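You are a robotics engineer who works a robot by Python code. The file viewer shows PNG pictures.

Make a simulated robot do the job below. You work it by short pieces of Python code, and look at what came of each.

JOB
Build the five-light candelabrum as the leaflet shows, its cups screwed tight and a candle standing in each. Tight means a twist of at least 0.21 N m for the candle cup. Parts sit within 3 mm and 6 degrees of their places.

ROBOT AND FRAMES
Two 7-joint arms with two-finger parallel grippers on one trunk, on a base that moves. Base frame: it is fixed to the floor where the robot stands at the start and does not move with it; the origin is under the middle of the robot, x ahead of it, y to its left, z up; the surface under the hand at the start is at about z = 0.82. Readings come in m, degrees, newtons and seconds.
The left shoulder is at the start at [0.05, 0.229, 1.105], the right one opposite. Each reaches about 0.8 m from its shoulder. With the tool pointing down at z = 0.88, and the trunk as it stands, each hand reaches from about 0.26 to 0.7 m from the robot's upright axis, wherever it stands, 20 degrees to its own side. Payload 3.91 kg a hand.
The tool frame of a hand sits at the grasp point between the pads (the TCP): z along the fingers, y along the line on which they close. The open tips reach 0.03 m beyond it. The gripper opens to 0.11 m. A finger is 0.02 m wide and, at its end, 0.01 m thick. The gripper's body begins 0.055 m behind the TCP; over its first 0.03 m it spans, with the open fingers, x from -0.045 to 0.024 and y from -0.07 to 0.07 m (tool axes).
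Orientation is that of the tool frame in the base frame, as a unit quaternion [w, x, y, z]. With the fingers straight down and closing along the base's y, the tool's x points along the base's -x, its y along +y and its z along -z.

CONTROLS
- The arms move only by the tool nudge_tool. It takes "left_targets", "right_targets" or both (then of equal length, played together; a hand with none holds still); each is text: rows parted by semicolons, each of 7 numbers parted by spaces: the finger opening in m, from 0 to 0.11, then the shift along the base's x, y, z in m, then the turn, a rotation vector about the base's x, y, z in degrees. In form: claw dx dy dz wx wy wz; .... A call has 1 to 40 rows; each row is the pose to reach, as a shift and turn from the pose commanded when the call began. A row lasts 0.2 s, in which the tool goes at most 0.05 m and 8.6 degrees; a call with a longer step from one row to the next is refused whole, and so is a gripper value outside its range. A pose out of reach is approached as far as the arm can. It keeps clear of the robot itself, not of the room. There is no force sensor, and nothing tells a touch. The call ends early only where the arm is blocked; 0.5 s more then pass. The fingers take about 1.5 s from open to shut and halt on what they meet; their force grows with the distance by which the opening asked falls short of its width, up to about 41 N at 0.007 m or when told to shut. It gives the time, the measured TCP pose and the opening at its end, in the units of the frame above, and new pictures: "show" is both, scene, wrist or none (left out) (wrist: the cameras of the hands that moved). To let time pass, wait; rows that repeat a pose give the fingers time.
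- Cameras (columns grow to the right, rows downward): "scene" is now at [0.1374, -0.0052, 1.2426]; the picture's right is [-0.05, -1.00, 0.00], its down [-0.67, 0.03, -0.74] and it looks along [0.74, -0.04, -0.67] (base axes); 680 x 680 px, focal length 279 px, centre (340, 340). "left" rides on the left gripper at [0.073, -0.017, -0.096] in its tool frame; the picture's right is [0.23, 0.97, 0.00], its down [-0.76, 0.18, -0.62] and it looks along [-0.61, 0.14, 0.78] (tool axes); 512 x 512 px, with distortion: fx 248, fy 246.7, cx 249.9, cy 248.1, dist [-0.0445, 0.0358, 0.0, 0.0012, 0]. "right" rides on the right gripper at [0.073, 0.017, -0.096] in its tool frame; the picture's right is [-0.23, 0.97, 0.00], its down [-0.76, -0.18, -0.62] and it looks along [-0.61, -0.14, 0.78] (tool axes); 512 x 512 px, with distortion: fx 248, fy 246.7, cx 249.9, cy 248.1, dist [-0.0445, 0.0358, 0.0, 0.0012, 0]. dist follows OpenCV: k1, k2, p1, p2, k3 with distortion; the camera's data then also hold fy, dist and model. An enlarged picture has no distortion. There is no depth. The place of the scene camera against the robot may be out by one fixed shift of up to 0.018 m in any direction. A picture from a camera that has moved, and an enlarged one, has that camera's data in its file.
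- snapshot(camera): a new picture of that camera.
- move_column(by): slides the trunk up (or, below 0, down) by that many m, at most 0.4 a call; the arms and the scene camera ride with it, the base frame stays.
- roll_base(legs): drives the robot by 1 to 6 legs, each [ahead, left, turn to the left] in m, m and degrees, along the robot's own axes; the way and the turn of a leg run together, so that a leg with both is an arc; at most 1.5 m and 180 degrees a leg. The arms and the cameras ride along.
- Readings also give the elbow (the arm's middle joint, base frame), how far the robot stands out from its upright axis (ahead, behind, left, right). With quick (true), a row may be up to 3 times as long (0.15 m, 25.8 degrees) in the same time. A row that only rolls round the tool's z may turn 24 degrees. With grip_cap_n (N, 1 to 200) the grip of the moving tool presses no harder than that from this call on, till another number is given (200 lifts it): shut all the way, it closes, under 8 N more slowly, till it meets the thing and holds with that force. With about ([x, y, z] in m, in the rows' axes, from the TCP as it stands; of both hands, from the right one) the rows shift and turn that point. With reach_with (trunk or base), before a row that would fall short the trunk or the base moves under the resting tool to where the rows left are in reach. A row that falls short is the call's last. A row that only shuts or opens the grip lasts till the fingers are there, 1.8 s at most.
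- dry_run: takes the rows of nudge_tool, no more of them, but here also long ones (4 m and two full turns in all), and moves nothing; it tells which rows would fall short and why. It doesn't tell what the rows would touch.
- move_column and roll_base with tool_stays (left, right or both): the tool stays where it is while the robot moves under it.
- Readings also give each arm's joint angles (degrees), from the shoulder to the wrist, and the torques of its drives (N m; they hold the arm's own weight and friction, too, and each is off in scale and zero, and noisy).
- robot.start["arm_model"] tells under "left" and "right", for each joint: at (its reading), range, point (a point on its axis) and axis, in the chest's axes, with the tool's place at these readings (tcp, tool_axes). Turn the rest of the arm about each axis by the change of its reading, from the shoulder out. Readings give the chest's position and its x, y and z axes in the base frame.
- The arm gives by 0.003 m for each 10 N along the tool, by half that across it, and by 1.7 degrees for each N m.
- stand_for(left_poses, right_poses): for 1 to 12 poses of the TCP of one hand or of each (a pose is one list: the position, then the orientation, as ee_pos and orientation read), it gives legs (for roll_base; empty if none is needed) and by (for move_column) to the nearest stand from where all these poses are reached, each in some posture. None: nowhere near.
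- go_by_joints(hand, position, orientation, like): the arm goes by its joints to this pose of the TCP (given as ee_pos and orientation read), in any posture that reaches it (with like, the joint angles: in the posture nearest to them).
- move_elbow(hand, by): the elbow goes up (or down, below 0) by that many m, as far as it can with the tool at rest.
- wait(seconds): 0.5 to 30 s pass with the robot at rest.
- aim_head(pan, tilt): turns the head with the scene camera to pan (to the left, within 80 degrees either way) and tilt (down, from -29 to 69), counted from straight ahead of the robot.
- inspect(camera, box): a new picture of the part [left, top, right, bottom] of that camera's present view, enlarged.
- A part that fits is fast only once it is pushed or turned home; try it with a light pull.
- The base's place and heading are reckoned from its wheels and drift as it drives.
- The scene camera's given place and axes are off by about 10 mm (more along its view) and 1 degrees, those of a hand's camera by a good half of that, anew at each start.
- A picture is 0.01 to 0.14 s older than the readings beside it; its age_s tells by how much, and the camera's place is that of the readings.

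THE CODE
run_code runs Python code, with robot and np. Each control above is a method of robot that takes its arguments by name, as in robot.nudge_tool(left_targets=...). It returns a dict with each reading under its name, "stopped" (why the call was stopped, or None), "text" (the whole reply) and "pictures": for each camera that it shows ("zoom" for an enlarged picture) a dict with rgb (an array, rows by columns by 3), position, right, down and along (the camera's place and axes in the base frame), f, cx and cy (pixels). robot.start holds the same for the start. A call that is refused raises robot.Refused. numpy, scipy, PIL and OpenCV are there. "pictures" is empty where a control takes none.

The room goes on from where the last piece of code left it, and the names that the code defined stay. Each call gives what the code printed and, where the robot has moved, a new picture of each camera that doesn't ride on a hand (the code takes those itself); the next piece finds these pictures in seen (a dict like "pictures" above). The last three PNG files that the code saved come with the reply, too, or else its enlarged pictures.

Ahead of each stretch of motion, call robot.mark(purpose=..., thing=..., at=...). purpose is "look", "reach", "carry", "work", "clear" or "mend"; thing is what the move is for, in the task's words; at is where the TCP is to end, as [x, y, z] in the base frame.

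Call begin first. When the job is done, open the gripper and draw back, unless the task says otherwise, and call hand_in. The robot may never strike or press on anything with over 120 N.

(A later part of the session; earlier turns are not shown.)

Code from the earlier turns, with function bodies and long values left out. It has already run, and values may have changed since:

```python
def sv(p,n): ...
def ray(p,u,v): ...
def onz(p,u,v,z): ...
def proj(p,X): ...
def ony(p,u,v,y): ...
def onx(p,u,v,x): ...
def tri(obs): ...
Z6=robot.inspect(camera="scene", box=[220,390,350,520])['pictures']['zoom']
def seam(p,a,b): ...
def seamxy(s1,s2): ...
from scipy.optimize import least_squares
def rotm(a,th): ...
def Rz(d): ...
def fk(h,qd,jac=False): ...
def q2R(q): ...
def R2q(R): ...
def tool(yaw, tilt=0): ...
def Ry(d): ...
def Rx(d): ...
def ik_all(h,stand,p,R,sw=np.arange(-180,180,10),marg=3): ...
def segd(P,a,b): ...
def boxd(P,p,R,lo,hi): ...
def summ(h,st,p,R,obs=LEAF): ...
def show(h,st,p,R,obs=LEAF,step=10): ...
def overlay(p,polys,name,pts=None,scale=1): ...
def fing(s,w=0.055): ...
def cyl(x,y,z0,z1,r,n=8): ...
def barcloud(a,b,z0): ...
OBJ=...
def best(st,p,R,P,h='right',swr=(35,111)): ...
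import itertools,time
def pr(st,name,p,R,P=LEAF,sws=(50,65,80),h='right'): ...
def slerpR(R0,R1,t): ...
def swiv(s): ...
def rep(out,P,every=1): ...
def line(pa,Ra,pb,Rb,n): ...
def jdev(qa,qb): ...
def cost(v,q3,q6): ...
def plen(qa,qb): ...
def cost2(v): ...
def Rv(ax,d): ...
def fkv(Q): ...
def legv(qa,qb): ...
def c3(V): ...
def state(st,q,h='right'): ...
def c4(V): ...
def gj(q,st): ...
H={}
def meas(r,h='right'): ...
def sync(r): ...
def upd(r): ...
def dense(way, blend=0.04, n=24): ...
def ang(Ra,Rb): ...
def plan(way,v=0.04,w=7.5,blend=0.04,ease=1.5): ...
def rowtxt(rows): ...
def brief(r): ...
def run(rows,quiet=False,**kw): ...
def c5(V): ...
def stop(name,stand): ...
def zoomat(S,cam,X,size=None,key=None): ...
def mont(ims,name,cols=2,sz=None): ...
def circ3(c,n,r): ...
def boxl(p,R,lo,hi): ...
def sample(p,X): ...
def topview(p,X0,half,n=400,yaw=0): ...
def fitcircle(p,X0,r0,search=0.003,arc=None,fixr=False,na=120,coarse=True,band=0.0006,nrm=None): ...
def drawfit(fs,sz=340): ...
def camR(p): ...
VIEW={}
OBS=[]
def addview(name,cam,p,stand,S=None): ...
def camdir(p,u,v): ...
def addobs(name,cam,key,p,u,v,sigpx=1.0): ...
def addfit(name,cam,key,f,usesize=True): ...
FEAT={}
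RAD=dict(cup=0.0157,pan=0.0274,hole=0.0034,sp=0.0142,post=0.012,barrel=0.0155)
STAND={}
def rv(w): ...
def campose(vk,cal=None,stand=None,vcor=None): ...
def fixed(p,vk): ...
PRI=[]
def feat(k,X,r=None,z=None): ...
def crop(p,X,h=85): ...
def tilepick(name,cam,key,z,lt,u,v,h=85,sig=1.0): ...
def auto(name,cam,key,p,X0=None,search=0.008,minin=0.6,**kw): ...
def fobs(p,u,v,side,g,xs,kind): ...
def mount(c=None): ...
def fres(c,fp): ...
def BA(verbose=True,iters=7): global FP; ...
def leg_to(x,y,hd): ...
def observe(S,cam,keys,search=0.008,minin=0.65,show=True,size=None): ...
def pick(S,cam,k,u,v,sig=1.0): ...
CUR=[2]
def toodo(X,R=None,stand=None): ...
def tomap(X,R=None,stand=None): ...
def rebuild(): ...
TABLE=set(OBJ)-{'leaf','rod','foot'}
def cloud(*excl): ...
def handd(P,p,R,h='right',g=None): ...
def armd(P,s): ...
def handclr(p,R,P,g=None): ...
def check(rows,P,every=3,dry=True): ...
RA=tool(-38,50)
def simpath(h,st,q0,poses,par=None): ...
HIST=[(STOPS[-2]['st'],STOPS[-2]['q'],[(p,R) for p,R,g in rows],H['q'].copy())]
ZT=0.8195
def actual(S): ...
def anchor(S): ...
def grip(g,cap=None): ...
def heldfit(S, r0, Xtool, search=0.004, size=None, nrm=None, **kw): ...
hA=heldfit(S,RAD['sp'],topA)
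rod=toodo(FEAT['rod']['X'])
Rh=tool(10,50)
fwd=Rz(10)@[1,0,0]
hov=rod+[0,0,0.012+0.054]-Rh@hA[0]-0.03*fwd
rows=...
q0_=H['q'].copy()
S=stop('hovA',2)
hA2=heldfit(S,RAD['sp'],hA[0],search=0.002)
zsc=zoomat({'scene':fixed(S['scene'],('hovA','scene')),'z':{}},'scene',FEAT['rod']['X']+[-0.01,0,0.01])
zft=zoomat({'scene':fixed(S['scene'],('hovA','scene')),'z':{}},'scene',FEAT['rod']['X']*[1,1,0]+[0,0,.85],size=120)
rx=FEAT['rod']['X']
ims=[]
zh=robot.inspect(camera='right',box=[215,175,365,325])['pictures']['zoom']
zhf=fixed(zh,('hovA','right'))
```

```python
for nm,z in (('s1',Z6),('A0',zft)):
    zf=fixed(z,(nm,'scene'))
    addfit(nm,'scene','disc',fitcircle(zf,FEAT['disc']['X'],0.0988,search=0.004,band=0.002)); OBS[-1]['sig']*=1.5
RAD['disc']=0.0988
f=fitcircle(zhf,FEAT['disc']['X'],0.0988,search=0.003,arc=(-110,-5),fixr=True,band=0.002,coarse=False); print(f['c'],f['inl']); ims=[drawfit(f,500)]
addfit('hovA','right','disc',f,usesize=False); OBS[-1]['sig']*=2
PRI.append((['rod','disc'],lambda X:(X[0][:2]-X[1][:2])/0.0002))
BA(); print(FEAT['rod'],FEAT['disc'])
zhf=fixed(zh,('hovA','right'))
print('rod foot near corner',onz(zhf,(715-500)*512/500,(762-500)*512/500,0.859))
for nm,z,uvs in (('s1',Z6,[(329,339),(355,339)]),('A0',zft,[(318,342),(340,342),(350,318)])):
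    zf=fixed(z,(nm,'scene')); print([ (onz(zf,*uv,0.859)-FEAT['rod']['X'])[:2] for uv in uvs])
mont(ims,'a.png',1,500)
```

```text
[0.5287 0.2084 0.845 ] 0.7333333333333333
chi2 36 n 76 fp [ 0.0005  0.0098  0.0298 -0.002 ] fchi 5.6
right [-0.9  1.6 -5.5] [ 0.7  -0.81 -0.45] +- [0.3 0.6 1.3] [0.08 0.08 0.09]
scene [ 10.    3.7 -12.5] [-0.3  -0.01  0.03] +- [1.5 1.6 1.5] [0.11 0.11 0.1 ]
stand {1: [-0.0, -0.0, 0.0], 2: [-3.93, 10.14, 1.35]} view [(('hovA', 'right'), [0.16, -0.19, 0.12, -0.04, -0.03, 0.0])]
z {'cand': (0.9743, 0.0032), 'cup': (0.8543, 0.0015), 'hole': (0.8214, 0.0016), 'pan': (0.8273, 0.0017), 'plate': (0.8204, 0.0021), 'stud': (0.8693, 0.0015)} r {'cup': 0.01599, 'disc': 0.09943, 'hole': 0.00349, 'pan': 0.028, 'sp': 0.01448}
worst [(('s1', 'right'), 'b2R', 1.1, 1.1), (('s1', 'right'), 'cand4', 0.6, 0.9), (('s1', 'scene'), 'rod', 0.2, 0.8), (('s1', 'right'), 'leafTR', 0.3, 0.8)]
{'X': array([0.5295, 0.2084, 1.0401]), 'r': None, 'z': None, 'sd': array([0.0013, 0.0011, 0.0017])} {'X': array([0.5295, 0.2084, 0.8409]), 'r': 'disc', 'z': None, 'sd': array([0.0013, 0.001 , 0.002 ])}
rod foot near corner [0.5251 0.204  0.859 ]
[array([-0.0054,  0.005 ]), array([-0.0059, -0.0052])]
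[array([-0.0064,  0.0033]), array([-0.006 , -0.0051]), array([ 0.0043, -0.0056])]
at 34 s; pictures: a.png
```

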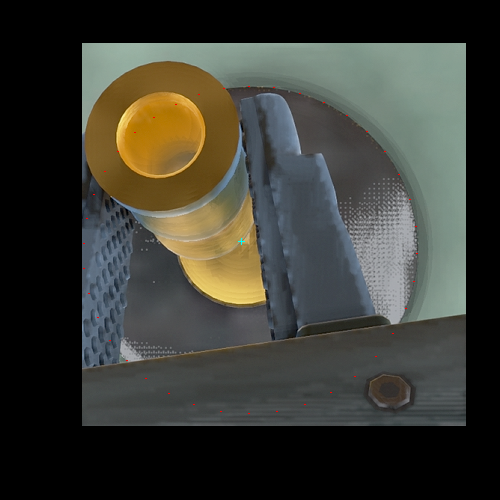

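```python
anchor(S); rod=toodo(FEAT['rod']['X']); hT=hA2[0]
def at(ztop,xy=None,R=None,h=None):
    R=Rh if R is None else R; h=hT if h is None else h; xy=rod[:2] if xy is None else xy
    return np.array([xy[0],xy[1],ztop])-R@h
zt=rod[2]
rows=plan([(at(zt+0.054+0.010),Rh,None,0.004),(at(zt+0.054+0.002),Rh)],v=0.015,blend=0.004)
def cont(rows,way,**kw):
    sv_=(H['p'],H['R'],H['g']); H['p'],H['R'],H['g']=rows[-1]; out=rows+plan(way,**kw); H['p'],H['R'],H['g']=sv_; return out
rows=cont(rows,[(at(zt+0.014),Rh)],v=0.005)
print(len(rows)); r=run(rows,grip_cap_n=14)
S=stop('inA',2); ims=[]
hA3=heldfit(S,RAD['sp'],hT,search=0.003); 
observe(S,'right',['rod','pan1','pan2','cup1'],search=0.003)
addview('inA','scene',S['scene'],2)
zft2=zoomat({'scene':fixed(S['scene'],('A0','scene')),'z':{}},'scene',FEAT['disc']['X'],size=120)
f=fitcircle(fixed(zft2,('A0','scene')),FEAT['disc']['X'],RAD['disc'],search=0.004,band=0.002); print('disc',f['c']-FEAT['disc']['X'],f['inl']); ims.append(drawfit(f,250))
mont(ims,'a.png',3,340); sv(S['right'],'b.png')
```

```text
anchor shift mm [ 0.8  1.1 -0.3] deg 0.28
14
t 37.4 p [0.523  0.1954 1.0373] err mm [ 0.8 -0.8 -0.8] deg 0.36 g 0.0281 q [94.9, 7.5, -116.5, 103.9, 49.5, -96.3, -47.9] E [0.5554, -0.0321, 1.2934] tau [13.51, -0.32, 5.31, -0.6, -0.85, -0.65, 0.1] stop None
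held: on plane [ 0.021  -0.0002  0.0002] by size [ 0.0211 -0.0001 -0.0001] r 0.01452 inl 0.88
pan1 [0.5349 0.4394 0.8306] r 0.0270 inl 0.49 REJ
pan1h [0.5345 0.4414 0.8237] r 0.0035 inl 1.00 
pan2 [0.7177 0.3594 0.8306] r 0.0287 inl 0.36 REJ
pan2h [0.7188 0.363  0.8237] r 0.0035 inl 1.00 
cup1 [ 0.6462 -0.0156  0.8543] r 0.0159 inl 1.00 
disc [-0.0001 -0.0003  0.    ] 0.8583333333333333
at 37 s; pictures: scene, a.png, b.png
```

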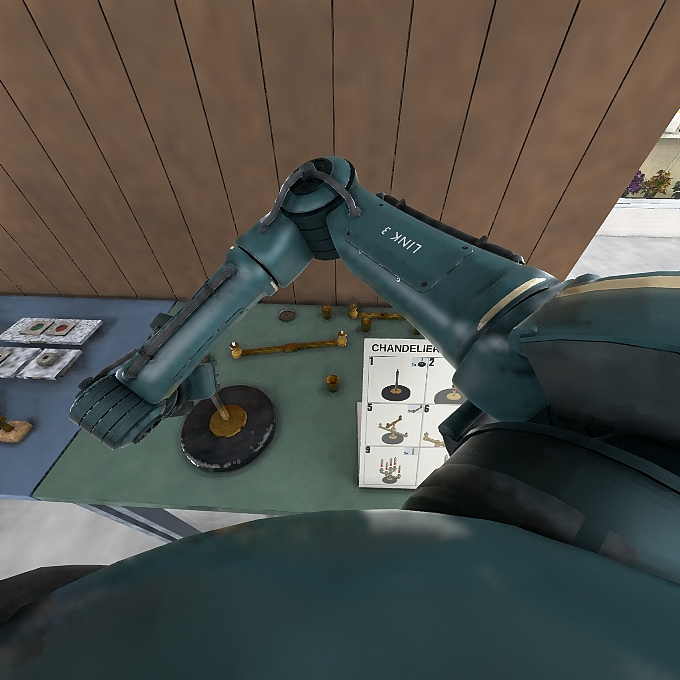

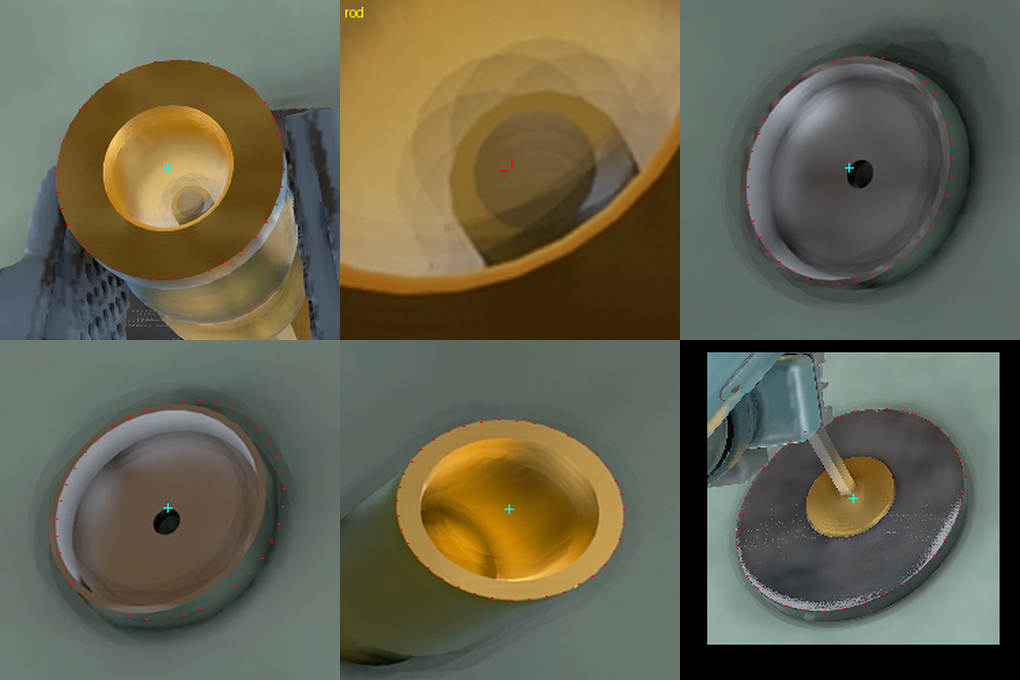

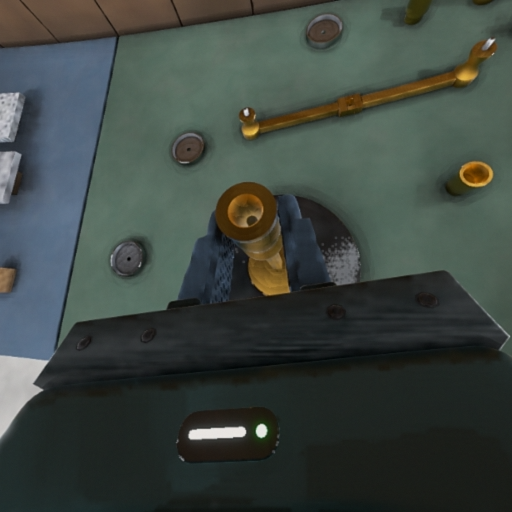

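```python
pick(S,'right','rod',143,125,3); BA(False); anchor(S); rod=toodo(FEAT['rod']['X']); print(FEAT['rod'])
gc=np.array([0,0,0.017]); R54=tool(10,54)
c0=H['p']+H['R']@gc; print('grip centre - rod',c0-rod)
cz=0.860+0.027+0.0005
tgt=np.array([rod[0],rod[1],cz])-R54@gc+(c0-(H['p']+H['R']@hA3[0]))*[1,1,0]
rows=plan([(tgt+[0,0,0.012],R54)],v=0.02,ease=2); rows=cont(rows,[(tgt,R54)],v=0.005,ease=1)
o=check(rows,cloud('spA','rod'),5,dry=False)
r=run(rows)
S=stop('downA',2); ims=[]
hA4=heldfit(S,RAD['sp'],hT,search=0.003,nrm=R54.T@[0,0,1])
zft2=zoomat({'scene':fixed(S['scene'],('A0','scene')),'z':{}},'scene',FEAT['disc']['X']+[0,0,.03],size=120); sv(zft2,'a.png')
sv(S['right'],'b.png')
```

```text
anchor shift mm [ 0.4 -0.3 -0.2] deg 0.28
{'X': array([0.5294, 0.2083, 1.0401]), 'r': None, 'z': None, 'sd': array([0.0012, 0.0009, 0.0016])}
grip centre - rod [-0.0003  0.     -0.0132]
0 [0.522 0.196 1.034] [95, 7, -117, 103, 49, -96, -48] E [ 0.55 -0.03  1.29] sw 69 arm 0.155 hand 0.183 err 0.000
5 [0.522 0.196 0.946] [84, 2, -124, 94, 40, -93, -42] E [ 0.54 -0.02  1.23] sw 68 arm 0.110 hand 0.097 err 0.000
10 [0.522 0.196 0.903] [76, 2, -125, 88, 33, -93, -43] E [ 0.53 -0.02  1.19] sw 72 arm 0.076 hand 0.054 err 0.000
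12 [0.522 0.195 0.897] [74, 2, -124, 87, 31, -93, -44] E [ 0.53 -0.02  1.18] sw 74 arm 0.068 hand 0.048 err 0.000
min arm 0.068 (row 12) hand 0.048 (row 12)
t 40.3 p [0.5217 0.196  0.8984] err mm [0.1 0.5 0.9] deg 0.57 g 0.0284 q [77.6, -0.7, -128.6, 86.1, 36.1, -90.2, -39.6] E [0.5219, -0.0057, 1.199] tau [13.53, -2.76, 4.86, -0.12, -1.05, -0.27, -0.01] stop None
held: on plane [ 0.0217 -0.0003  0.0011] by size [ 0.0223 -0.     -0.0002] r 0.01467 inl 0.75
at 40 s; pictures: scene, a.png, b.png
```

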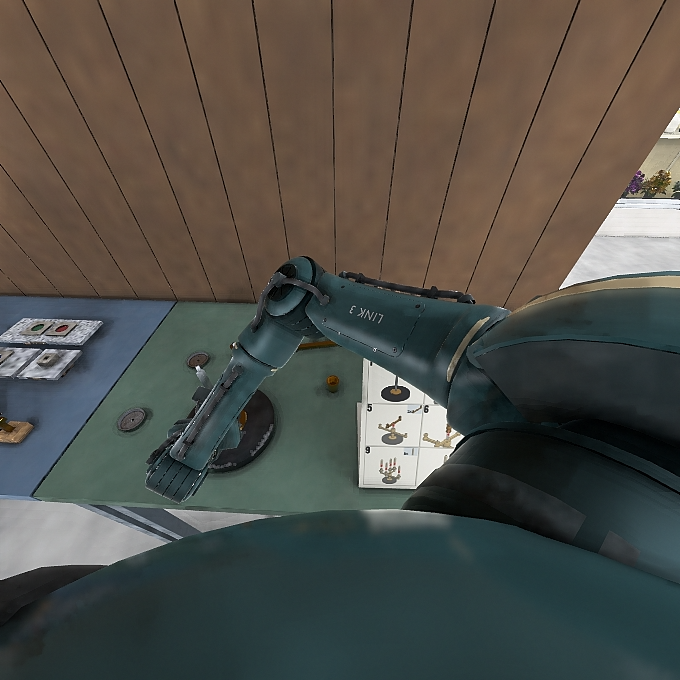

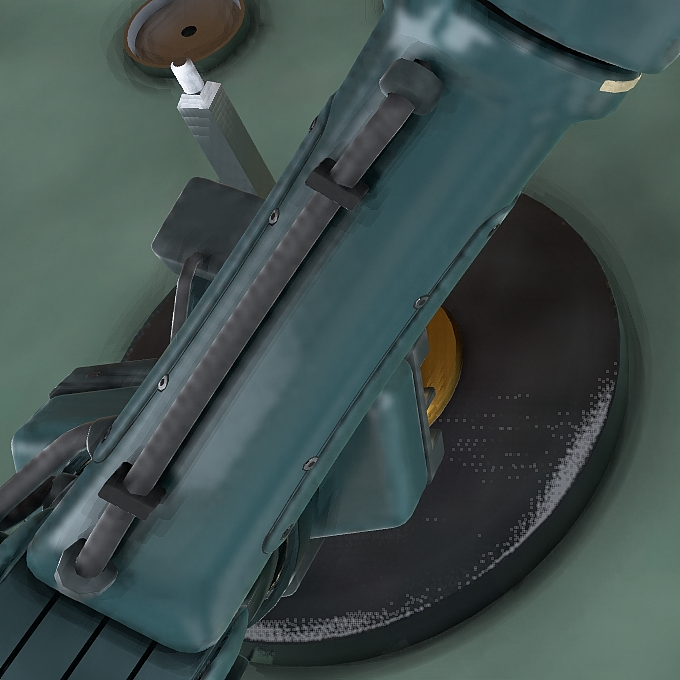

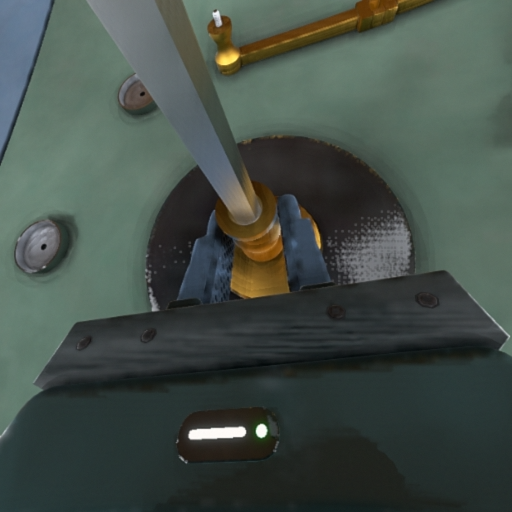

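```python
ims=[]; observe(S,'right',['b1L','pan1','pan2'],search=0.003); 
zr=robot.inspect(camera='right',box=[185,150,285,250])['pictures']['zoom']; S['z']['right','rodlow']=zr
zr2=robot.inspect(camera='right',box=[80,0,220,140])['pictures']['zoom']; S['z']['right','rodhi']=zr2
zt_=zoomat({'scene':fixed(S['scene'],('A0','scene')),'z':{}},'scene',FEAT['rod']['X']); im,lt_=crop(fixed(zt_,('A0','scene')),FEAT['rod']['X']-[0,0,.01],51)
mont([zr,zr2,im],'b.png',3,512); mont(ims,'a.png',5,250); print(lt_)
bl,br=FEAT['b1L']['X'],FEAT['b1R']['X']; hub=(bl+br)/2; hub[2]=ZT+0.008; ybar=np.degrees(np.arctan2(*(bl-br)[1::-1])); print(hub,ybar,np.linalg.norm(bl-br))
Pm=np.vstack([v for k,v in OBJ.items() if k not in('bar1','spA')]); Pl=OBJ['leaf']
def feas(st,p,R,P,q3=122):
    ss=[s for s in ik_all('right',st,p,R,sw=np.arange(20,181,10),marg=10) if -q3<s['q'][2]<0 and s['q'][1]<80 and s['q'][3]>22 and abs(s['q'][4])<125]
    ss=[s for s in ss if s['q'][2]<-85] or ss
    return max([(round(armd(P,s),3),int(s['sw']),int(s['q'][3])) for s in ss],default=None)
for yb,hd,cz in itertools.product([0.0,0.08,0.16,0.24],[55,70,85],[1.2,1.275]):
    st=(0.12,yb,hd,cz); o={}
    for yaw in (ybar,ybar-180):
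        R=tool(yaw,52); b=feas(st,hub-0.02*R[:,2],R,Pm)
        if b and b[0]>0.02:o[int(yaw)]=b
    if not o: continue
    pl={}
    for yaw in (-2,88,178,-92):
        R=tool(yaw,52); a=feas(st,FEAT['rod']['X']+[0,0,.03]-0.02*R[:,2],R,Pl); b=feas(st,FEAT['rod']['X']*[1,1,0]+[0,0,.921]-0.02*R[:,2],R,np.vstack([Pl,OBJ['rod']]))
        if a and b: pl[yaw]=b
    print(st,o,'place',pl)
```

```text
pan1 [0.5352 0.4373 0.8306] r 0.0288 inl 0.52 REJ
pan1h [0.5328 0.4404 0.8237] r 0.0035 inl 1.00 
pan2 [0.7173 0.3592 0.8306] r 0.0283 inl 0.31 REJ
pan2h [0.7168 0.3622 0.8237] r 0.0033 inl 0.65 
(305, 312)
[0.7779 0.1144 0.8275] 101.7002970945241 0.2998152719496902
(0.12, 0.0, 55, 1.2) {101: (np.float64(0.028), 50, 65), -78: (np.float64(0.065), 60, 29)} place {178: (np.float64(0.047), 70, 82)}
(0.12, 0.0, 55, 1.275) {101: (np.float64(0.053), 40, 48)} place {178: (np.float64(0.084), 70, 72)}
(0.12, 0.0, 70, 1.2) {-78: (np.float64(0.071), 60, 57)} place {178: (np.float64(0.056), 70, 95)}
(0.12, 0.0, 70, 1.275) {101: (np.float64(0.072), 30, 55), -78: (np.float64(0.088), 60, 36)} place {178: (np.float64(0.108), 60, 86)}
(0.12, 0.0, 85, 1.2) {-78: (np.float64(0.094), 50, 69)} place {}
(0.12, 0.0, 85, 1.275) {101: (np.float64(0.072), 20, 52), -78: (np.float64(0.094), 50, 53)} place {}
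(0.12, 0.08, 55, 1.2) {-78: (np.float64(0.081), 60, 57)} place {178: (np.float64(0.056), 70, 94)}
(0.12, 0.08, 55, 1.275) {101: (np.float64(0.06), 30, 48), -78: (np.float64(0.08), 60, 36)} place {178: (np.float64(0.093), 70, 85)}
(0.12, 0.08, 70, 1.2) {-78: (np.float64(0.094), 60, 72)} place {}
(0.12, 0.08, 70, 1.275) {101: (np.float64(0.072), 20, 51), -78: (np.float64(0.094), 60, 57)} place {}
(0.12, 0.08, 85, 1.275) {-78: (np.float64(0.094), 40, 66)} place {}
(0.12, 0.16, 55, 1.2) {-78: (np.float64(0.094), 60, 71)} place {}
(0.12, 0.16, 55, 1.275) {101: (np.float64(0.063), 20, 42), -78: (np.float64(0.094), 70, 56)} place {178: (np.float64(0.097), 70, 94)}
(0.12, 0.16, 70, 1.2) {-78: (np.float64(0.094), 70, 82)} place {}
(0.12, 0.16, 70, 1.275) {101: (np.float64(0.072), 20, 40), -78: (np.float64(0.094), 50, 68)} place {}
(0.12, 0.16, 85, 1.275) {-78: (np.float64(0.094), 60, 73)} place {}
(0.12, 0.24, 55, 1.2) {-78: (np.float64(0.094), 70, 80)} place {}
(0.12, 0.24, 55, 1.275) {101: (np.float64(0.067), 20, 24), -78: (np.float64(0.094), 60, 66)} place {}
(0.12, 0.24, 70, 1.275) {-78: (np.float64(0.094), 40, 74)} place {}
at 40 s; pictures: b.png, a.png
```

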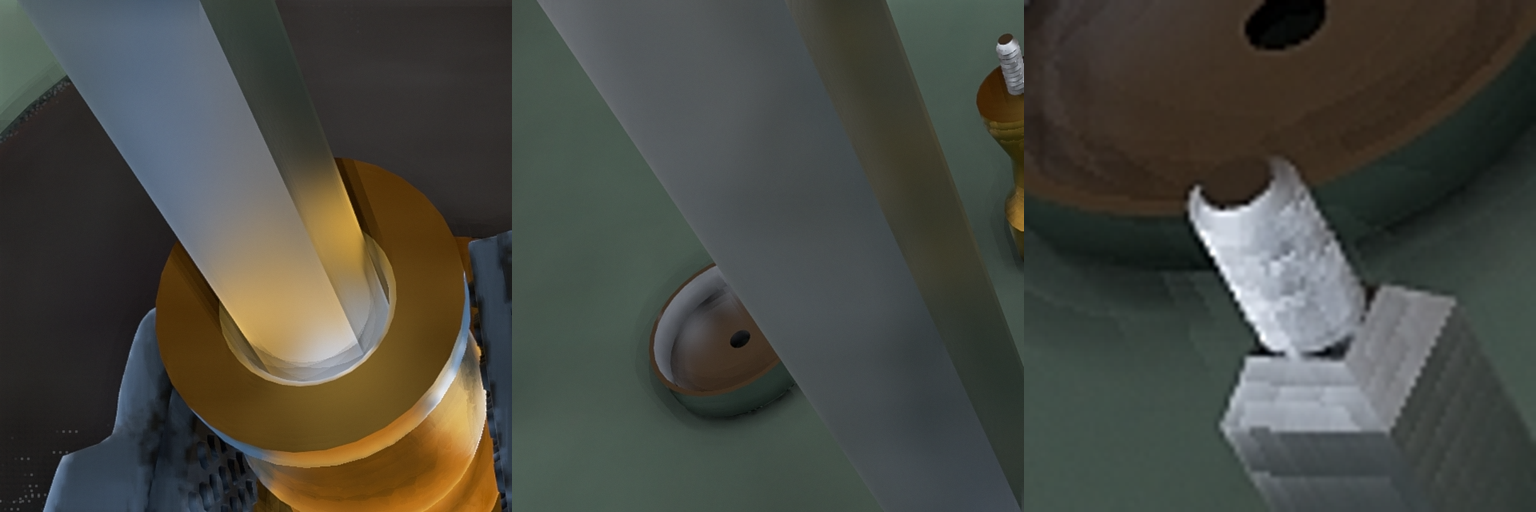

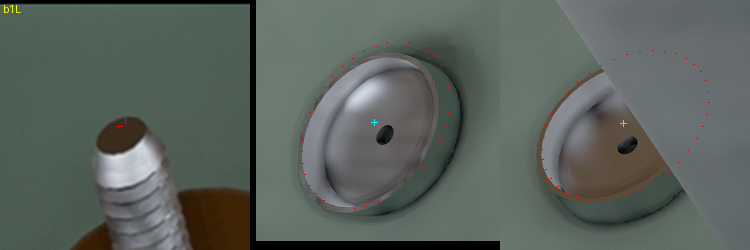

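```python
pick(S,'right','b1L',122,135,2); OBS[:]=[o for o in OBS if not(o['view']==('downA','right') and o['key']=='pan2h')]; BA(False)
zf=fixed(zr2,('downA','right'))
def az(p,uvs): 
    d=np.mean([ray(p,*uv)[:2]/np.linalg.norm(ray(p,*uv)[:2]) for uv in uvs],0); return np.arctan2(d[1],d[0])
zf1=fixed(zr,('downA','right'))
A3=[az(zf,[(25,0),(373,512)]),az(zf,[(273,0),(507,512)]),az(zf,[(372,0),(512,375)])]
def fr(v):
    cs=[v[:2]+(Rz(v[2])@np.array([a,b,0])*0.005)[:2]-zf['position'][:2] for a,b in ((-1,1),(-1,-1),(1,-1))]
    return [np.arctan2(c[1],c[0])-a for c,a in zip(cs,A3)]
o=least_squares(fr,[*FEAT['rod']['X'][:2],0],x_scale=[.001,.001,1]); print('rod from edges',o.x,FEAT['rod']['X'])
zs_=fixed(zt_,('A0','scene')); C=[onz(zs_,305+u*102/512,312+v*102/512,1.0265) for u,v in [(199,430),(366,432),(433,298)]]
print([c-FEAT['rod']['X'] for c in C],np.degrees(np.arctan2(*(C[0]-C[1])[1::-1]))-90,np.degrees(np.arctan2(*(C[2]-C[1])[1::-1])))
robot.mark(purpose="clear",thing="first spacer",at=[0.66,0.17,1.11])
r=grip(0.05)
p0=H['p'].copy(); Rw_=tool(-30,52)
rows=plan([(p0-0.05*H['R'][:,2],H['R']),(p0+[-0.045,-0.008,0.2],tool(5,52)),([0.56,0.19,1.13],tool(-15,52)),([0.68,0.15,1.11],Rw_)],v=0.04,ease=2,blend=0.05)
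OBJ.pop('spA');TABLE.discard('spA');OBJ['stack']=cyl(*FEAT['rod']['X'][:2],0.86,0.914,0.0145)
o=check(rows,cloud(),3)
n=len(rows); sm=lambda t:t*t*(3-2*t)
lt='; '.join('0.11 0 0 0 0 0 %.2f'%(-55*sm((i+1)/n)) for i in range(n))
print(robot.dry_run(left_targets=lt)['text'])
```

```text
rod from edges [ 0.5295  0.2083 -0.0939] [0.5293 0.2083 1.04  ]
[array([-0.0097,  0.0009, -0.0135]), array([-0.0093, -0.0088, -0.0135]), array([ 0.0005, -0.0088, -0.0135])] 1.958095521039155 -0.07887692123529963
t 41.0 p [0.5219 0.1963 0.8979] err mm [0.3 0.8 0.4] deg 0.10 g 0.0499 q [77.7, -0.6, -128.7, 86.3, 35.8, -90.0, -39.6] E [0.5237, -0.0065, 1.1985] tau [12.61, -0.86, 4.08, 0.21, -0.56, -0.61, 0.09] stop None
0 [0.514 0.194 0.903] [77, 0, -127, 88, 35, -92, -40] E [ 0.52 -0.01  1.2 ] sw 70 arm 0.089 hand 0.011 err 0.000
3 [0.48  0.188 0.997] [85, 2, -117, 102, 43, -105, -41] E [ 0.53 -0.01  1.24] sw 75 arm 0.123 hand 0.032 err 0.000
6 [0.503 0.188 1.106] [98, 5, -108, 103, 60, -110, -44] E [ 0.54 -0.02  1.32] sw 72 arm 0.181 hand 0.042 err 0.000
9 [0.608 0.174 1.122] [102, 9, -113, 86, 67, -107, -46] E [ 0.56 -0.04  1.33] sw 66 arm 0.160 hand 0.078 err 0.000
12 [0.68 0.15 1.11] [101, 12, -117, 76, 67, -103, -50] E [ 0.57 -0.06  1.33] sw 63 arm 0.138 hand 0.096 err 0.000
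min arm 0.089 (row 0) hand 0.011 (row 0)
every row is in reach
every row is in reach
at 41 s; pictures: scene
```

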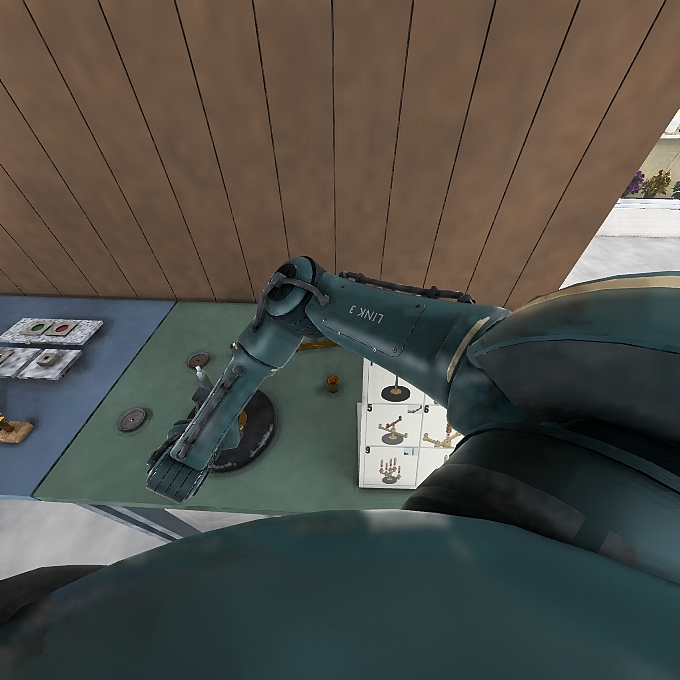

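```python
q0_=H['q'].copy()
r=robot.nudge_tool(right_targets=rowtxt(rows),left_targets=lt); H['p'],H['R'],H['g']=rows[-1]; upd(r); brief(r); HIST.append((H['st'],q0_,[(p,R) for p,R,g in rows],H['q'].copy()))
L3=robot.snapshot(camera='left')['pictures']['left']; sv(L3,'a.png')
S=stop('midB1',2); sv(S['right'],'b.png')
zst=zoomat({'scene':fixed(S['scene'],('A0','scene')),'z':{}},'scene',FEAT['disc']['X']+[0,0,.06],size=120); sv(zst,'c.png')
```

```text
t 44.1 p [0.6794 0.1491 1.1106] err mm [-0.6 -0.9  0.6] deg 0.28 g 0.0499 q [105.7, 9.8, -124.0, 75.8, 74.3, -98.9, -48.4] E [0.5581, -0.05, 1.3492] tau [16.31, 0.9, 3.97, -2.4, -0.69, -0.44, 0.11] stop None
at 44 s; pictures: scene, a.png, b.png, c.png
```

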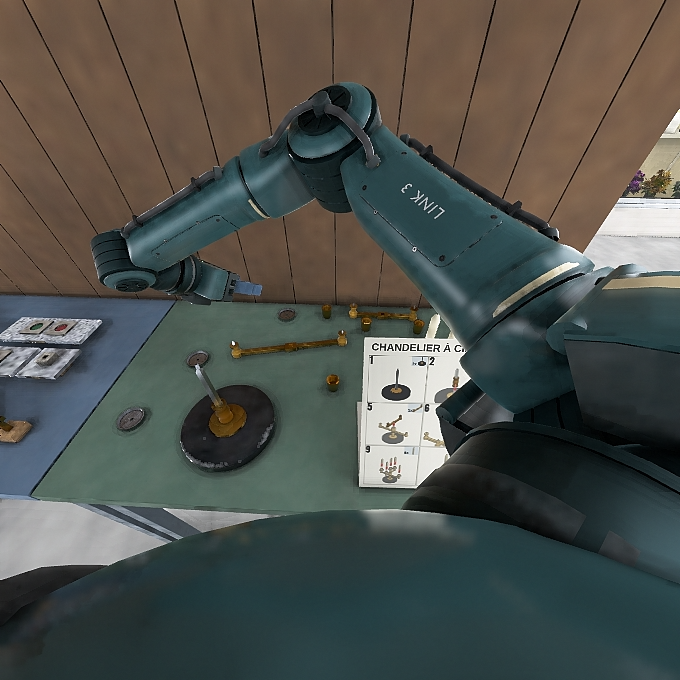

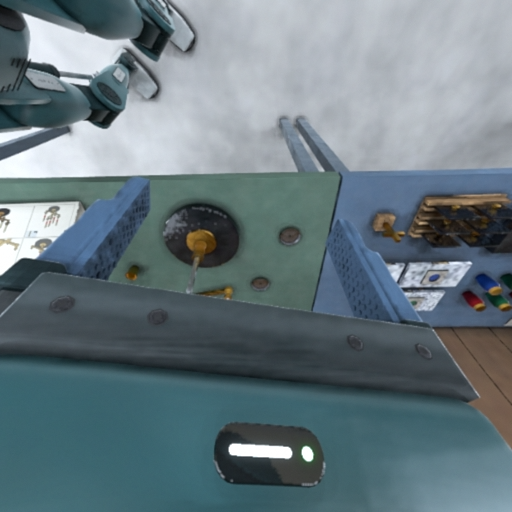

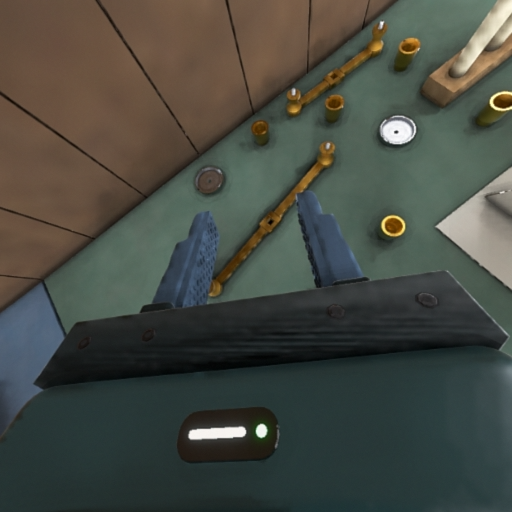

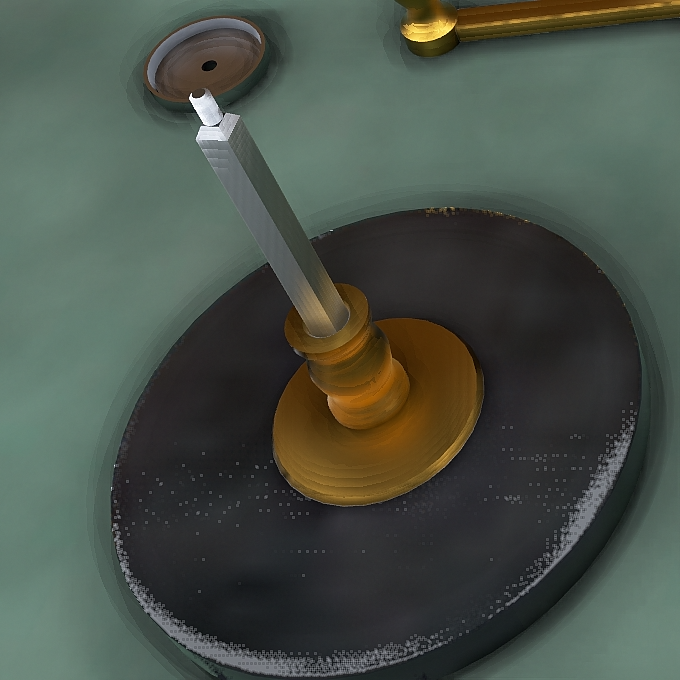

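```python
ims=[]
for k in ('pan1','pan2','pan3','pan4','pan5'): FEAT[k]['X']=FEAT[k+'h']['X']+[0,0,.0059]
OBS[:]=[o for o in OBS if not(o['key'] in('pan1','pan2','pan3'))]
observe(S,'right',['cup1','cup2','cup3','cup4','cup5','pan3','pan4','b1R','b2L','b2R','plateL'],search=0.003,minin=0.85)
zs_=fixed(zst,('A0','scene')); f=fitcircle(zs_,FEAT['rod']['X']*[1,1,0]+[0,0,.914],RAD['sp'],search=0.003); print('stack top',f['c'],f['r'],f['inl']); ims.append(drawfit(f,250))
uv=proj(zs_,f['c']); print('z if on the axis',onx(zs_,*uv,FEAT['rod']['X'][0]),ony(zs_,*uv,FEAT['rod']['X'][1]))
mont(ims,'a.png',5,250)
print('feet',onz(L3,152,98,0.02),onz(L3,192,50,0.02))
def simbase(st1,n=10):
    q=H['q'].copy(); st0=np.array(H['st'])
    for t in np.linspace(0,1,n+1)[1:]:
        s=simpath('right',st0+(np.array(st1)-st0)*t,q,[(H['p'],H['R'])])[0]; q=s['q']
    return s
s=simbase((0.085,0.13,60,1.275)); print(s['q'].round(),s['E'],s['err'])
Rb1=tool(ybar-180-1.35,52); pb1=toodo(hub)-0.02*Rb1[:,2]
o=simpath('right',(0.085,0.13,60,1.275),s['q'],line(H['p'],H['R'],pb1+[0,0,.05],Rb1,10)+line(pb1+[0,0,.05],Rb1,pb1,Rb1,3)); rep(o,cloud('bar1'),3)
```

```text
cup1 [ 0.646  -0.017   0.8541] r 0.0160 inl 1.00 
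cup2 [0.9244 0.0221 0.8542] r 0.0160 inl 1.00 
cup3 [ 0.8708 -0.1029  0.8541] r 0.0160 inl 0.99 
cup4 [ 0.8668 -0.2598  0.8542] r 0.0160 inl 1.00 
cup5 [ 0.6933 -0.2629  0.8542] r 0.0160 inl 0.89 
pan3 [0.9215 0.1528 0.827 ] r 0.0271 inl 0.61 REJ
pan3h [0.9232 0.1527 0.8201] r 0.0035 inl 0.95 
pan4 [ 0.7688 -0.156   0.827 ] r 0.0280 inl 1.00 
pan4h [ 0.7691 -0.1567  0.8201] r 0.0035 inl 1.00 
stack top [0.5297 0.2088 0.914 ] 0.014504276064061437 0.8
z if on the axis [0.5293 0.2085 0.9146] [0.5292 0.2083 0.9149]
feet [ 0.2903 -0.1345  0.02  ] [0.1237 0.0879 0.02  ]
[ 128.   87. -140.  129.   44. -114.  -54.] [ 0.5918 -0.0681  1.2807] 1.0358430108996541e-05
0 [0.69  0.146 1.088] [121, 85, -137, 125, 46, -112, -48] E [ 0.6  -0.06  1.28] sw 79 arm 0.120 hand 0.085 err 0.000
3 [0.72  0.136 1.022] [103, 76, -132, 108, 53, -105, -35] E [ 0.61 -0.01  1.28] sw 69 arm 0.088 hand 0.076 err 0.000
6 [0.749 0.125 0.956] [88, 68, -126, 86, 63, -97, -28] E [0.62 0.03 1.26] sw 60 arm 0.098 hand 0.109 err 0.000
9 [0.779 0.114 0.89 ] [71, 56, -119, 56, 75, -90, -31] E [0.61 0.09 1.21] sw 52 arm 0.105 hand 0.067 err 0.000
12 [0.779 0.114 0.84 ] [61, 49, -115, 43, 76, -85, -34] E [0.59 0.11 1.16] sw 50 arm 0.072 hand 0.017 err 0.000
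at 44 s; pictures: a.png
```

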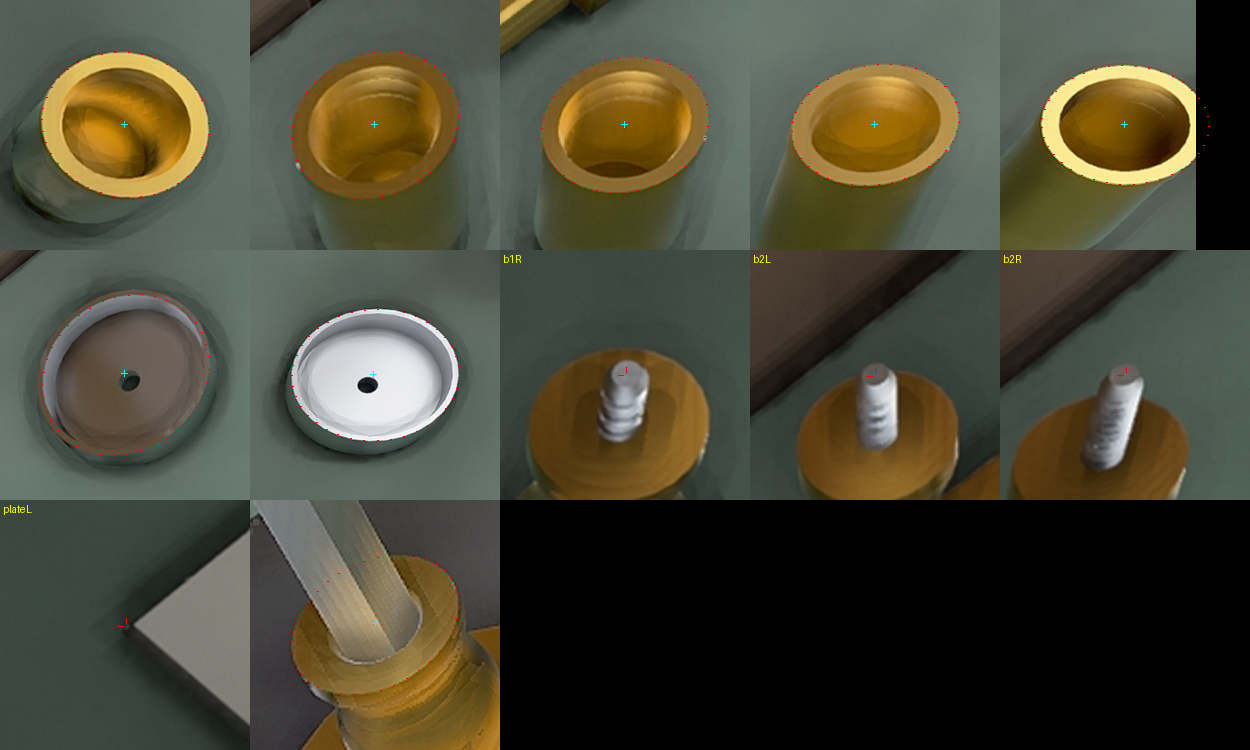

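```python
for k,uv in dict(b1R=(627,372),b2L=(877,374),b2R=(1126,375),plateL=(134,625)).items(): pick(S,'right',k,*uv,1.2)
BA(False); rebuild()
Rm_=tool(-45,52); pm=np.array([0.765,0.12,1.05])
robot.mark(purpose="reach",thing="long arm",at=pb1.tolist())
rows=plan([(pm,Rm_,0.04)],ease=1.5); o=check(rows,cloud(),9)
sv_=(H['p'],H['R'],H['q']); H['p'],H['R'],H['q']=pm,Rm_,o[-1]['q']; s=simbase((0.085,0.13,60,1.275)); H['p'],H['R'],H['q']=sv_
print(s['q'].round(),s['E'],armd(cloud(),s))
if armd(cloud(),s)>0.06 and o[-1]['err']<1e-3:
    r=run(rows)
    leg=leg_to(0.085,0.13,60); print(leg)
    r=robot.roll_base(legs=[leg],tool_stays='right'); print(r['text']); sync(r)
    STAND[3]=STAND[2].copy(); CUR[0]=3
    S=stop('B0',3); sv(S['right'],'b.png')
```

```text
0 [0.687 0.147 1.105] [105, 10, -124, 75, 74, -99, -49] E [ 0.56 -0.05  1.34] sw 56 arm 0.134 hand 0.097 err 0.000
4 [0.765 0.12  1.05 ] [92, 8, -124, 48, 72, -96, -55] E [ 0.56 -0.04  1.27] sw 57 arm 0.124 hand 0.123 err 0.000
min arm 0.120 (row 2) hand 0.097 (row 0)
every row is in reach
[ 106.   83. -127.  105.   46. -103.  -50.] [ 0.6002 -0.0475  1.2776] 0.12531192818779185
t 45.6 p [0.767  0.1211 1.0495] err mm [ 2.   1.1 -0.5] deg 0.29 g 0.0411 q [92.4, 7.2, -126.0, 46.1, 73.1, -95.0, -55.5] E [0.5569, -0.0359, 1.2765] tau [17.34, -0.67, 2.82, -3.42, -0.58, -0.49, 0.0] stop None
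[0.13192487465526928, 0.15558500845185028, 20.799999999999997]
time: 50.3
left_ee_pos: [0.0462, 0.5456, 1.2696]
left_orientation: [0.0, -0.041, 0.999, 0.001]
left_opening: 0.11
left_joint angles: [111.4, 60.1, -76.9, 119.5, -63.6, 111.2, -169.4]
left_joint torques: [9.3, -2.37, 4.49, -2.23, 0.04, 0.04, 0.01]
left_elbow: [-0.23, 0.5578, 1.3432]
right_ee_pos: [0.768, 0.116, 1.0495]
right_orientation: [0.169, 0.827, -0.352, 0.404]
right_opening: 0.0402
right_joint angles: [123.2, 80.9, -147.5, 104.5, 49.0, -99.6, -47.0]
right_joint torques: [6.35, -7.4, 5.0, -0.65, -0.52, -0.51, 0.09]
right_elbow: [0.6027, -0.0393, 1.2926]
trunk travel left (down, up): [-0.496, 0.007]
robot x, y, heading: [0.0834, 0.1305, 59.7]
stands out: [0.422, 0.295, 0.553, 0.634]
chest position: [0.0878, 0.1324, 1.2758]
chest axes: [[0.5035, 0.864, 0.0001], [-0.864, 0.5035, 0.0004], [0.0003, -0.0003, 1.0]]
head pan, tilt: [-38.0, 45.0]
at 50 s; pictures: scene, b.png
```

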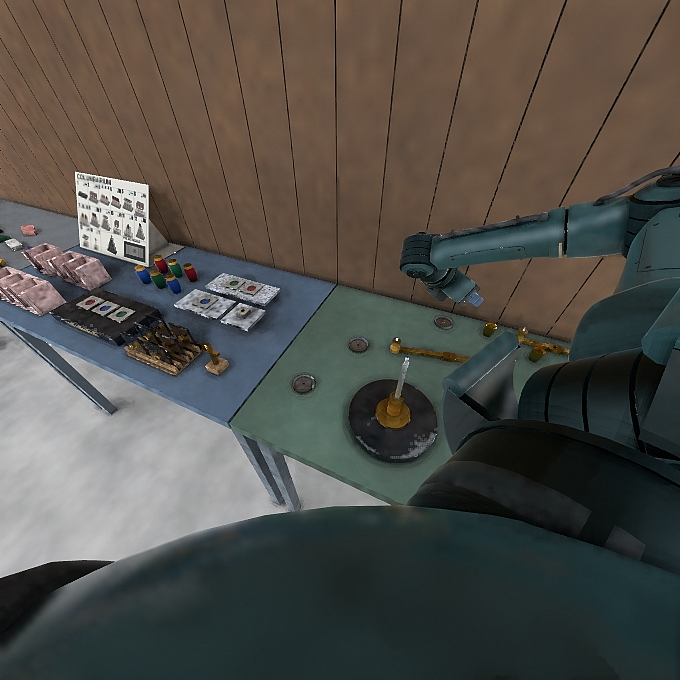

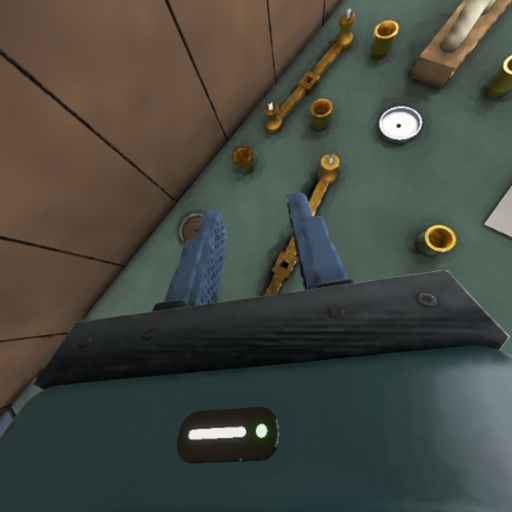

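```python
def relocal(S,cam,keys,search=0.025):
    vk=(S['name'],cam)
    if vk not in VIEW: addview(S['name'],cam,S[cam],S['stand'],S)
    full=fixed(S[cam],vk); n=full['rgb'].shape[0]; A=[];B=[]
    for k in keys:
        F=FEAT[k]; dep=(F['X']-full['position'])@full['along']
        z=zoomat({cam:full,'z':{}},cam,F['X'],size=min(n,max(n/6,2.8*(RAD[F['r']]+search)*full['f']/max(dep,.05))))
        if z is None: continue
        f=fitcircle(fixed(z,vk),F['X'],RAD[F['r']],search=search,fixr=True)
        print(k,((f['c']-F['X'])*1000).round(1)[:2],round(f['inl'],2),end=' | ')
        if f['inl']>0.7: A.append(f['c'][:2]);B.append(F['X'][:2])
    A=np.array(A);B=np.array(B); s0=STAND[S['stand']].copy(); o=np.array([0.55,0.1])
    def r_(v): return np.r_[((o+(A-o)@Rz(np.degrees(v[2]))[:2,:2].T+v[:2]-B)/0.001).ravel(),v[2]/0.02]
    v=least_squares(r_,[0,0,0],loss='soft_l1',x_scale=0.001).x
    STAND[S['stand']]=np.r_[Rz(np.degrees(v[2]))[:2,:2]@s0[:2]+v[:2],s0[2]+v[2]]
    print('\ndrift',(v[:2]*1000).round(1),round(np.degrees(v[2]),2),'res',r_(v).round(1))
relocal(S,'right',['cup1','cup2','cup3','cup4','pan4'])
ims=[]
observe(S,'right',['cup1','cup2','cup3','cup4','pan4','b1R','b2L','b2R'],search=0.003,minin=0.85)
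observe(S,'scene',['rod','b1L','pan1','pan2','disc'],search=0.005,minin=0.8)
mont(ims,'a.png',5,250)
zhub=zoomat({'right':fixed(S['right'],('B0','right')),'z':{}},'right',hub+[0,0,.006]); sv(zhub,'b.png')
```

```text
cup1 [-1.  -4.2] 1.0 | cup2 [-1.4 -7.8] 0.99 | cup3 [-2.9 -6.6] 1.0 | cup4 [-5.  -5.8] 1.0 | pan4 [-3.2 -5.3] 1.0 | 
drift [0.2 2.7] 0.71 res [ 0.6 -0.3 -0.2 -0.4 -0.2  0.  -0.4  0.8  0.2  0.1  0.6]
cup1 [ 0.6464 -0.017   0.8544] r 0.0160 inl 1.00 
cup2 [0.9238 0.0215 0.8545] r 0.0159 inl 0.97 
cup3 [ 0.8701 -0.103   0.8544] r 0.0159 inl 1.00 
cup4 [ 0.8658 -0.2592  0.8544] r 0.0159 inl 1.00 
pan4 [ 0.7684 -0.1556  0.8274] r 0.0279 inl 1.00 
pan4h [ 0.7685 -0.1564  0.8205] r 0.0035 inl 1.00 
pan1 [0.5356 0.4404 0.827 ] r 0.0270 inl 0.65 REJ
pan1h [0.537  0.4413 0.8201] r 0.0035 inl 1.00 
pan2 [0.7217 0.3614 0.827 ] r 0.0271 inl 0.66 REJ
pan2h [0.7236 0.3621 0.8201] r 0.0035 inl 1.00 
disc [0.5318 0.205  0.8415] r 0.0994 inl 0.91
at 50 s; pictures: a.png, b.png
```

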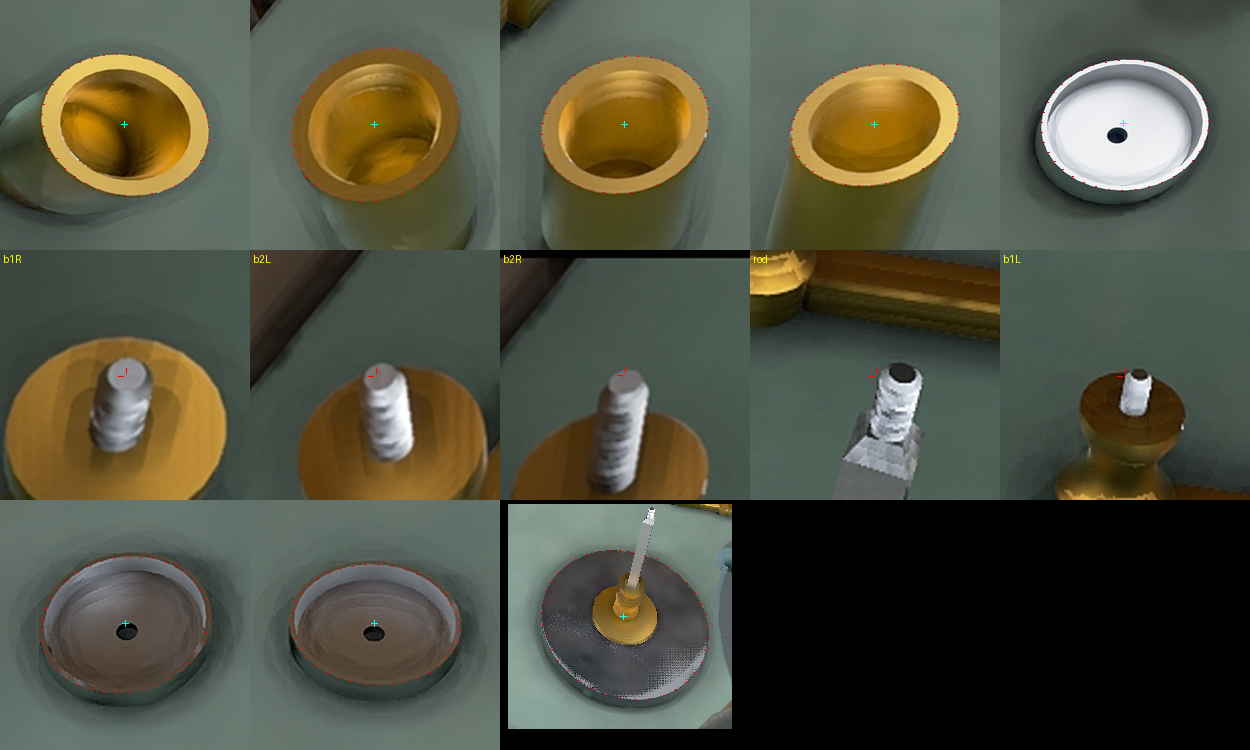

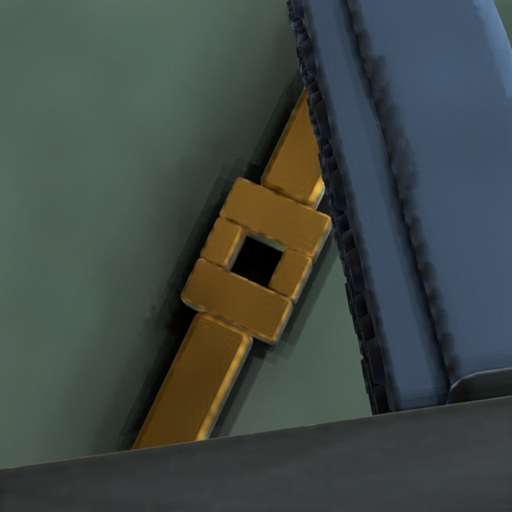

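```python
for k,uv in dict(b1R=(125,375),b2L=(380,378),b2R=(626,383)).items(): pick(S,'right',k,*uv,1.2)
for k,uv in dict(rod=(902,373),b1L=(1139,375)).items(): pick(S,'scene',k,*uv,1.0)
BA(); rebuild(); anchor(S)
zf=fixed(zhub,('B0','right')); bl,br=FEAT['b1L']['X'],FEAT['b1R']['X']; hub=(bl+br)/2; ybar=np.degrees(np.arctan2(*(bl-br)[1::-1])); print(hub,ybar)
for z in (0.832,0.836):
    C=np.array([onz(zf,*uv,z) for uv in [(240,178),(332,217),(274,345),(180,300),(245,232),(286,250),(269,288),(228,270)]]); print(z,((C-hub)@Rz(ybar)*1000)[:,:2].round(1).tolist())
zsb=zoomat({'scene':fixed(S['scene'],('B0','scene')),'z':{}},'scene',hub*[1,1,0]+[-0.01,0.05,.83]); sv(zsb,'a.png')
Rb1=tool(ybar-180,52); gz=ZT+0.009
hb=np.array([hub[0],hub[1],gz]); pb1,Rb1o=toodo(hb-0.020*Rb1[:,2],Rb1)
print('tip low',(pb1+Rb1o@[-.01,0,.03])[2]-ZT,'motor',(pb1+Rb1o@[-.047,0,-.055])-toodo(hb),(pb1+Rb1o@[-.047,0,-.095])-toodo(hb))
rows=plan([(pb1+[0,0,.05],Rb1o,0.04),(pb1+[0,0,.03],Rb1o,0.04)],ease=2,blend=0.02); o=check(rows,cloud('bar1'),3)
for t in (0,):
    print('bar clearance',handd(toodo(OBJ['bar1'][:66]),pb1,Rb1o))
```

```text
chi2 55 n 108 fp [ 0.0005  0.0098  0.0298 -0.0023] fchi 5.3
right [-1.1  1.6 -5.4] [ 0.73 -0.77 -0.43] +- [0.2 0.5 1.2] [0.06 0.05 0.07]
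scene [  9.2   4.2 -11.9] [-0.29  0.01  0.03] +- [1.  1.3 1.3] [0.08 0.08 0.08]
stand {2: [-3.98, 10.63, 1.32], 3: [-4.98, 14.86, 2.02]} view [(('B0', 'right'), [0.21, -0.27, 0.52, -0.06, -0.05, 0.04]), (('B0', 'scene'), [-0.38, 0.53, 0.11, 0.03, 0.02, 0.01])]
z {'cand': (0.9738, 0.0032), 'cup': (0.854, 0.0013), 'hole': (0.821, 0.0013), 'pan': (0.8271, 0.0013), 'plate': (0.8208, 0.0015), 'stud': (0.869, 0.0013)} r {'cup': 0.01598, 'disc': 0.09913, 'hole': 0.0035, 'pan': 0.028, 'sp': 0.01448}
worst [(('A0', 'scene'), 'disc', 0.5, 1.2), (('s1', 'right'), 'b2R', 1.1, 1.1), (('hovA', 'right'), 'disc', 0.5, 0.9), (('s1', 'right'), 'leafTR', 0.3, 0.9)]
anchor shift mm [ 0.1 -0.6  0. ] deg 0.09
[0.7779 0.1145 0.869 ] 101.71900894111978
0.832 [[-15.2, -10.8], [-15.5, 12.2], [16.8, 12.6], [16.6, -11.2], [-4.1, -4.3], [-4.2, 5.9], [5.5, 6.1], [5.6, -4.1]]
0.836 [[-14.5, -10.2], [-14.8, 12.6], [17.1, 13.0], [17.0, -10.5], [-3.5, -3.8], [-3.6, 6.4], [5.9, 6.6], [6.1, -3.6]]
tip low -0.005036722289323836 motor [-0.0148  0.0868  0.0091] [-0.0201  0.1178  0.0338]
0 [0.769 0.115 1.043] [118, 80, -144, 104, 50, -100, -45] E [ 0.61 -0.04  1.29] sw 69 arm 0.125 hand 0.123 err 0.000
3 [0.775 0.111 0.963] [94, 68, -134, 83, 65, -92, -32] E [0.62 0.03 1.27] sw 56 arm 0.118 hand 0.130 err 0.000
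6 [0.78  0.107 0.879] [71, 55, -124, 55, 78, -87, -30] E [0.61 0.09 1.2 ] sw 48 arm 0.103 hand 0.056 err 0.000
7 [0.78  0.107 0.871] [69, 54, -122, 53, 78, -86, -31] E [0.61 0.09 1.2 ] sw 48 arm 0.098 hand 0.048 err 0.000
min arm 0.098 (row 7) hand 0.048 (row 7)
every row is in reach
bar clearance 0.011144639229897488
at 50 s; pictures: scene, a.png
```

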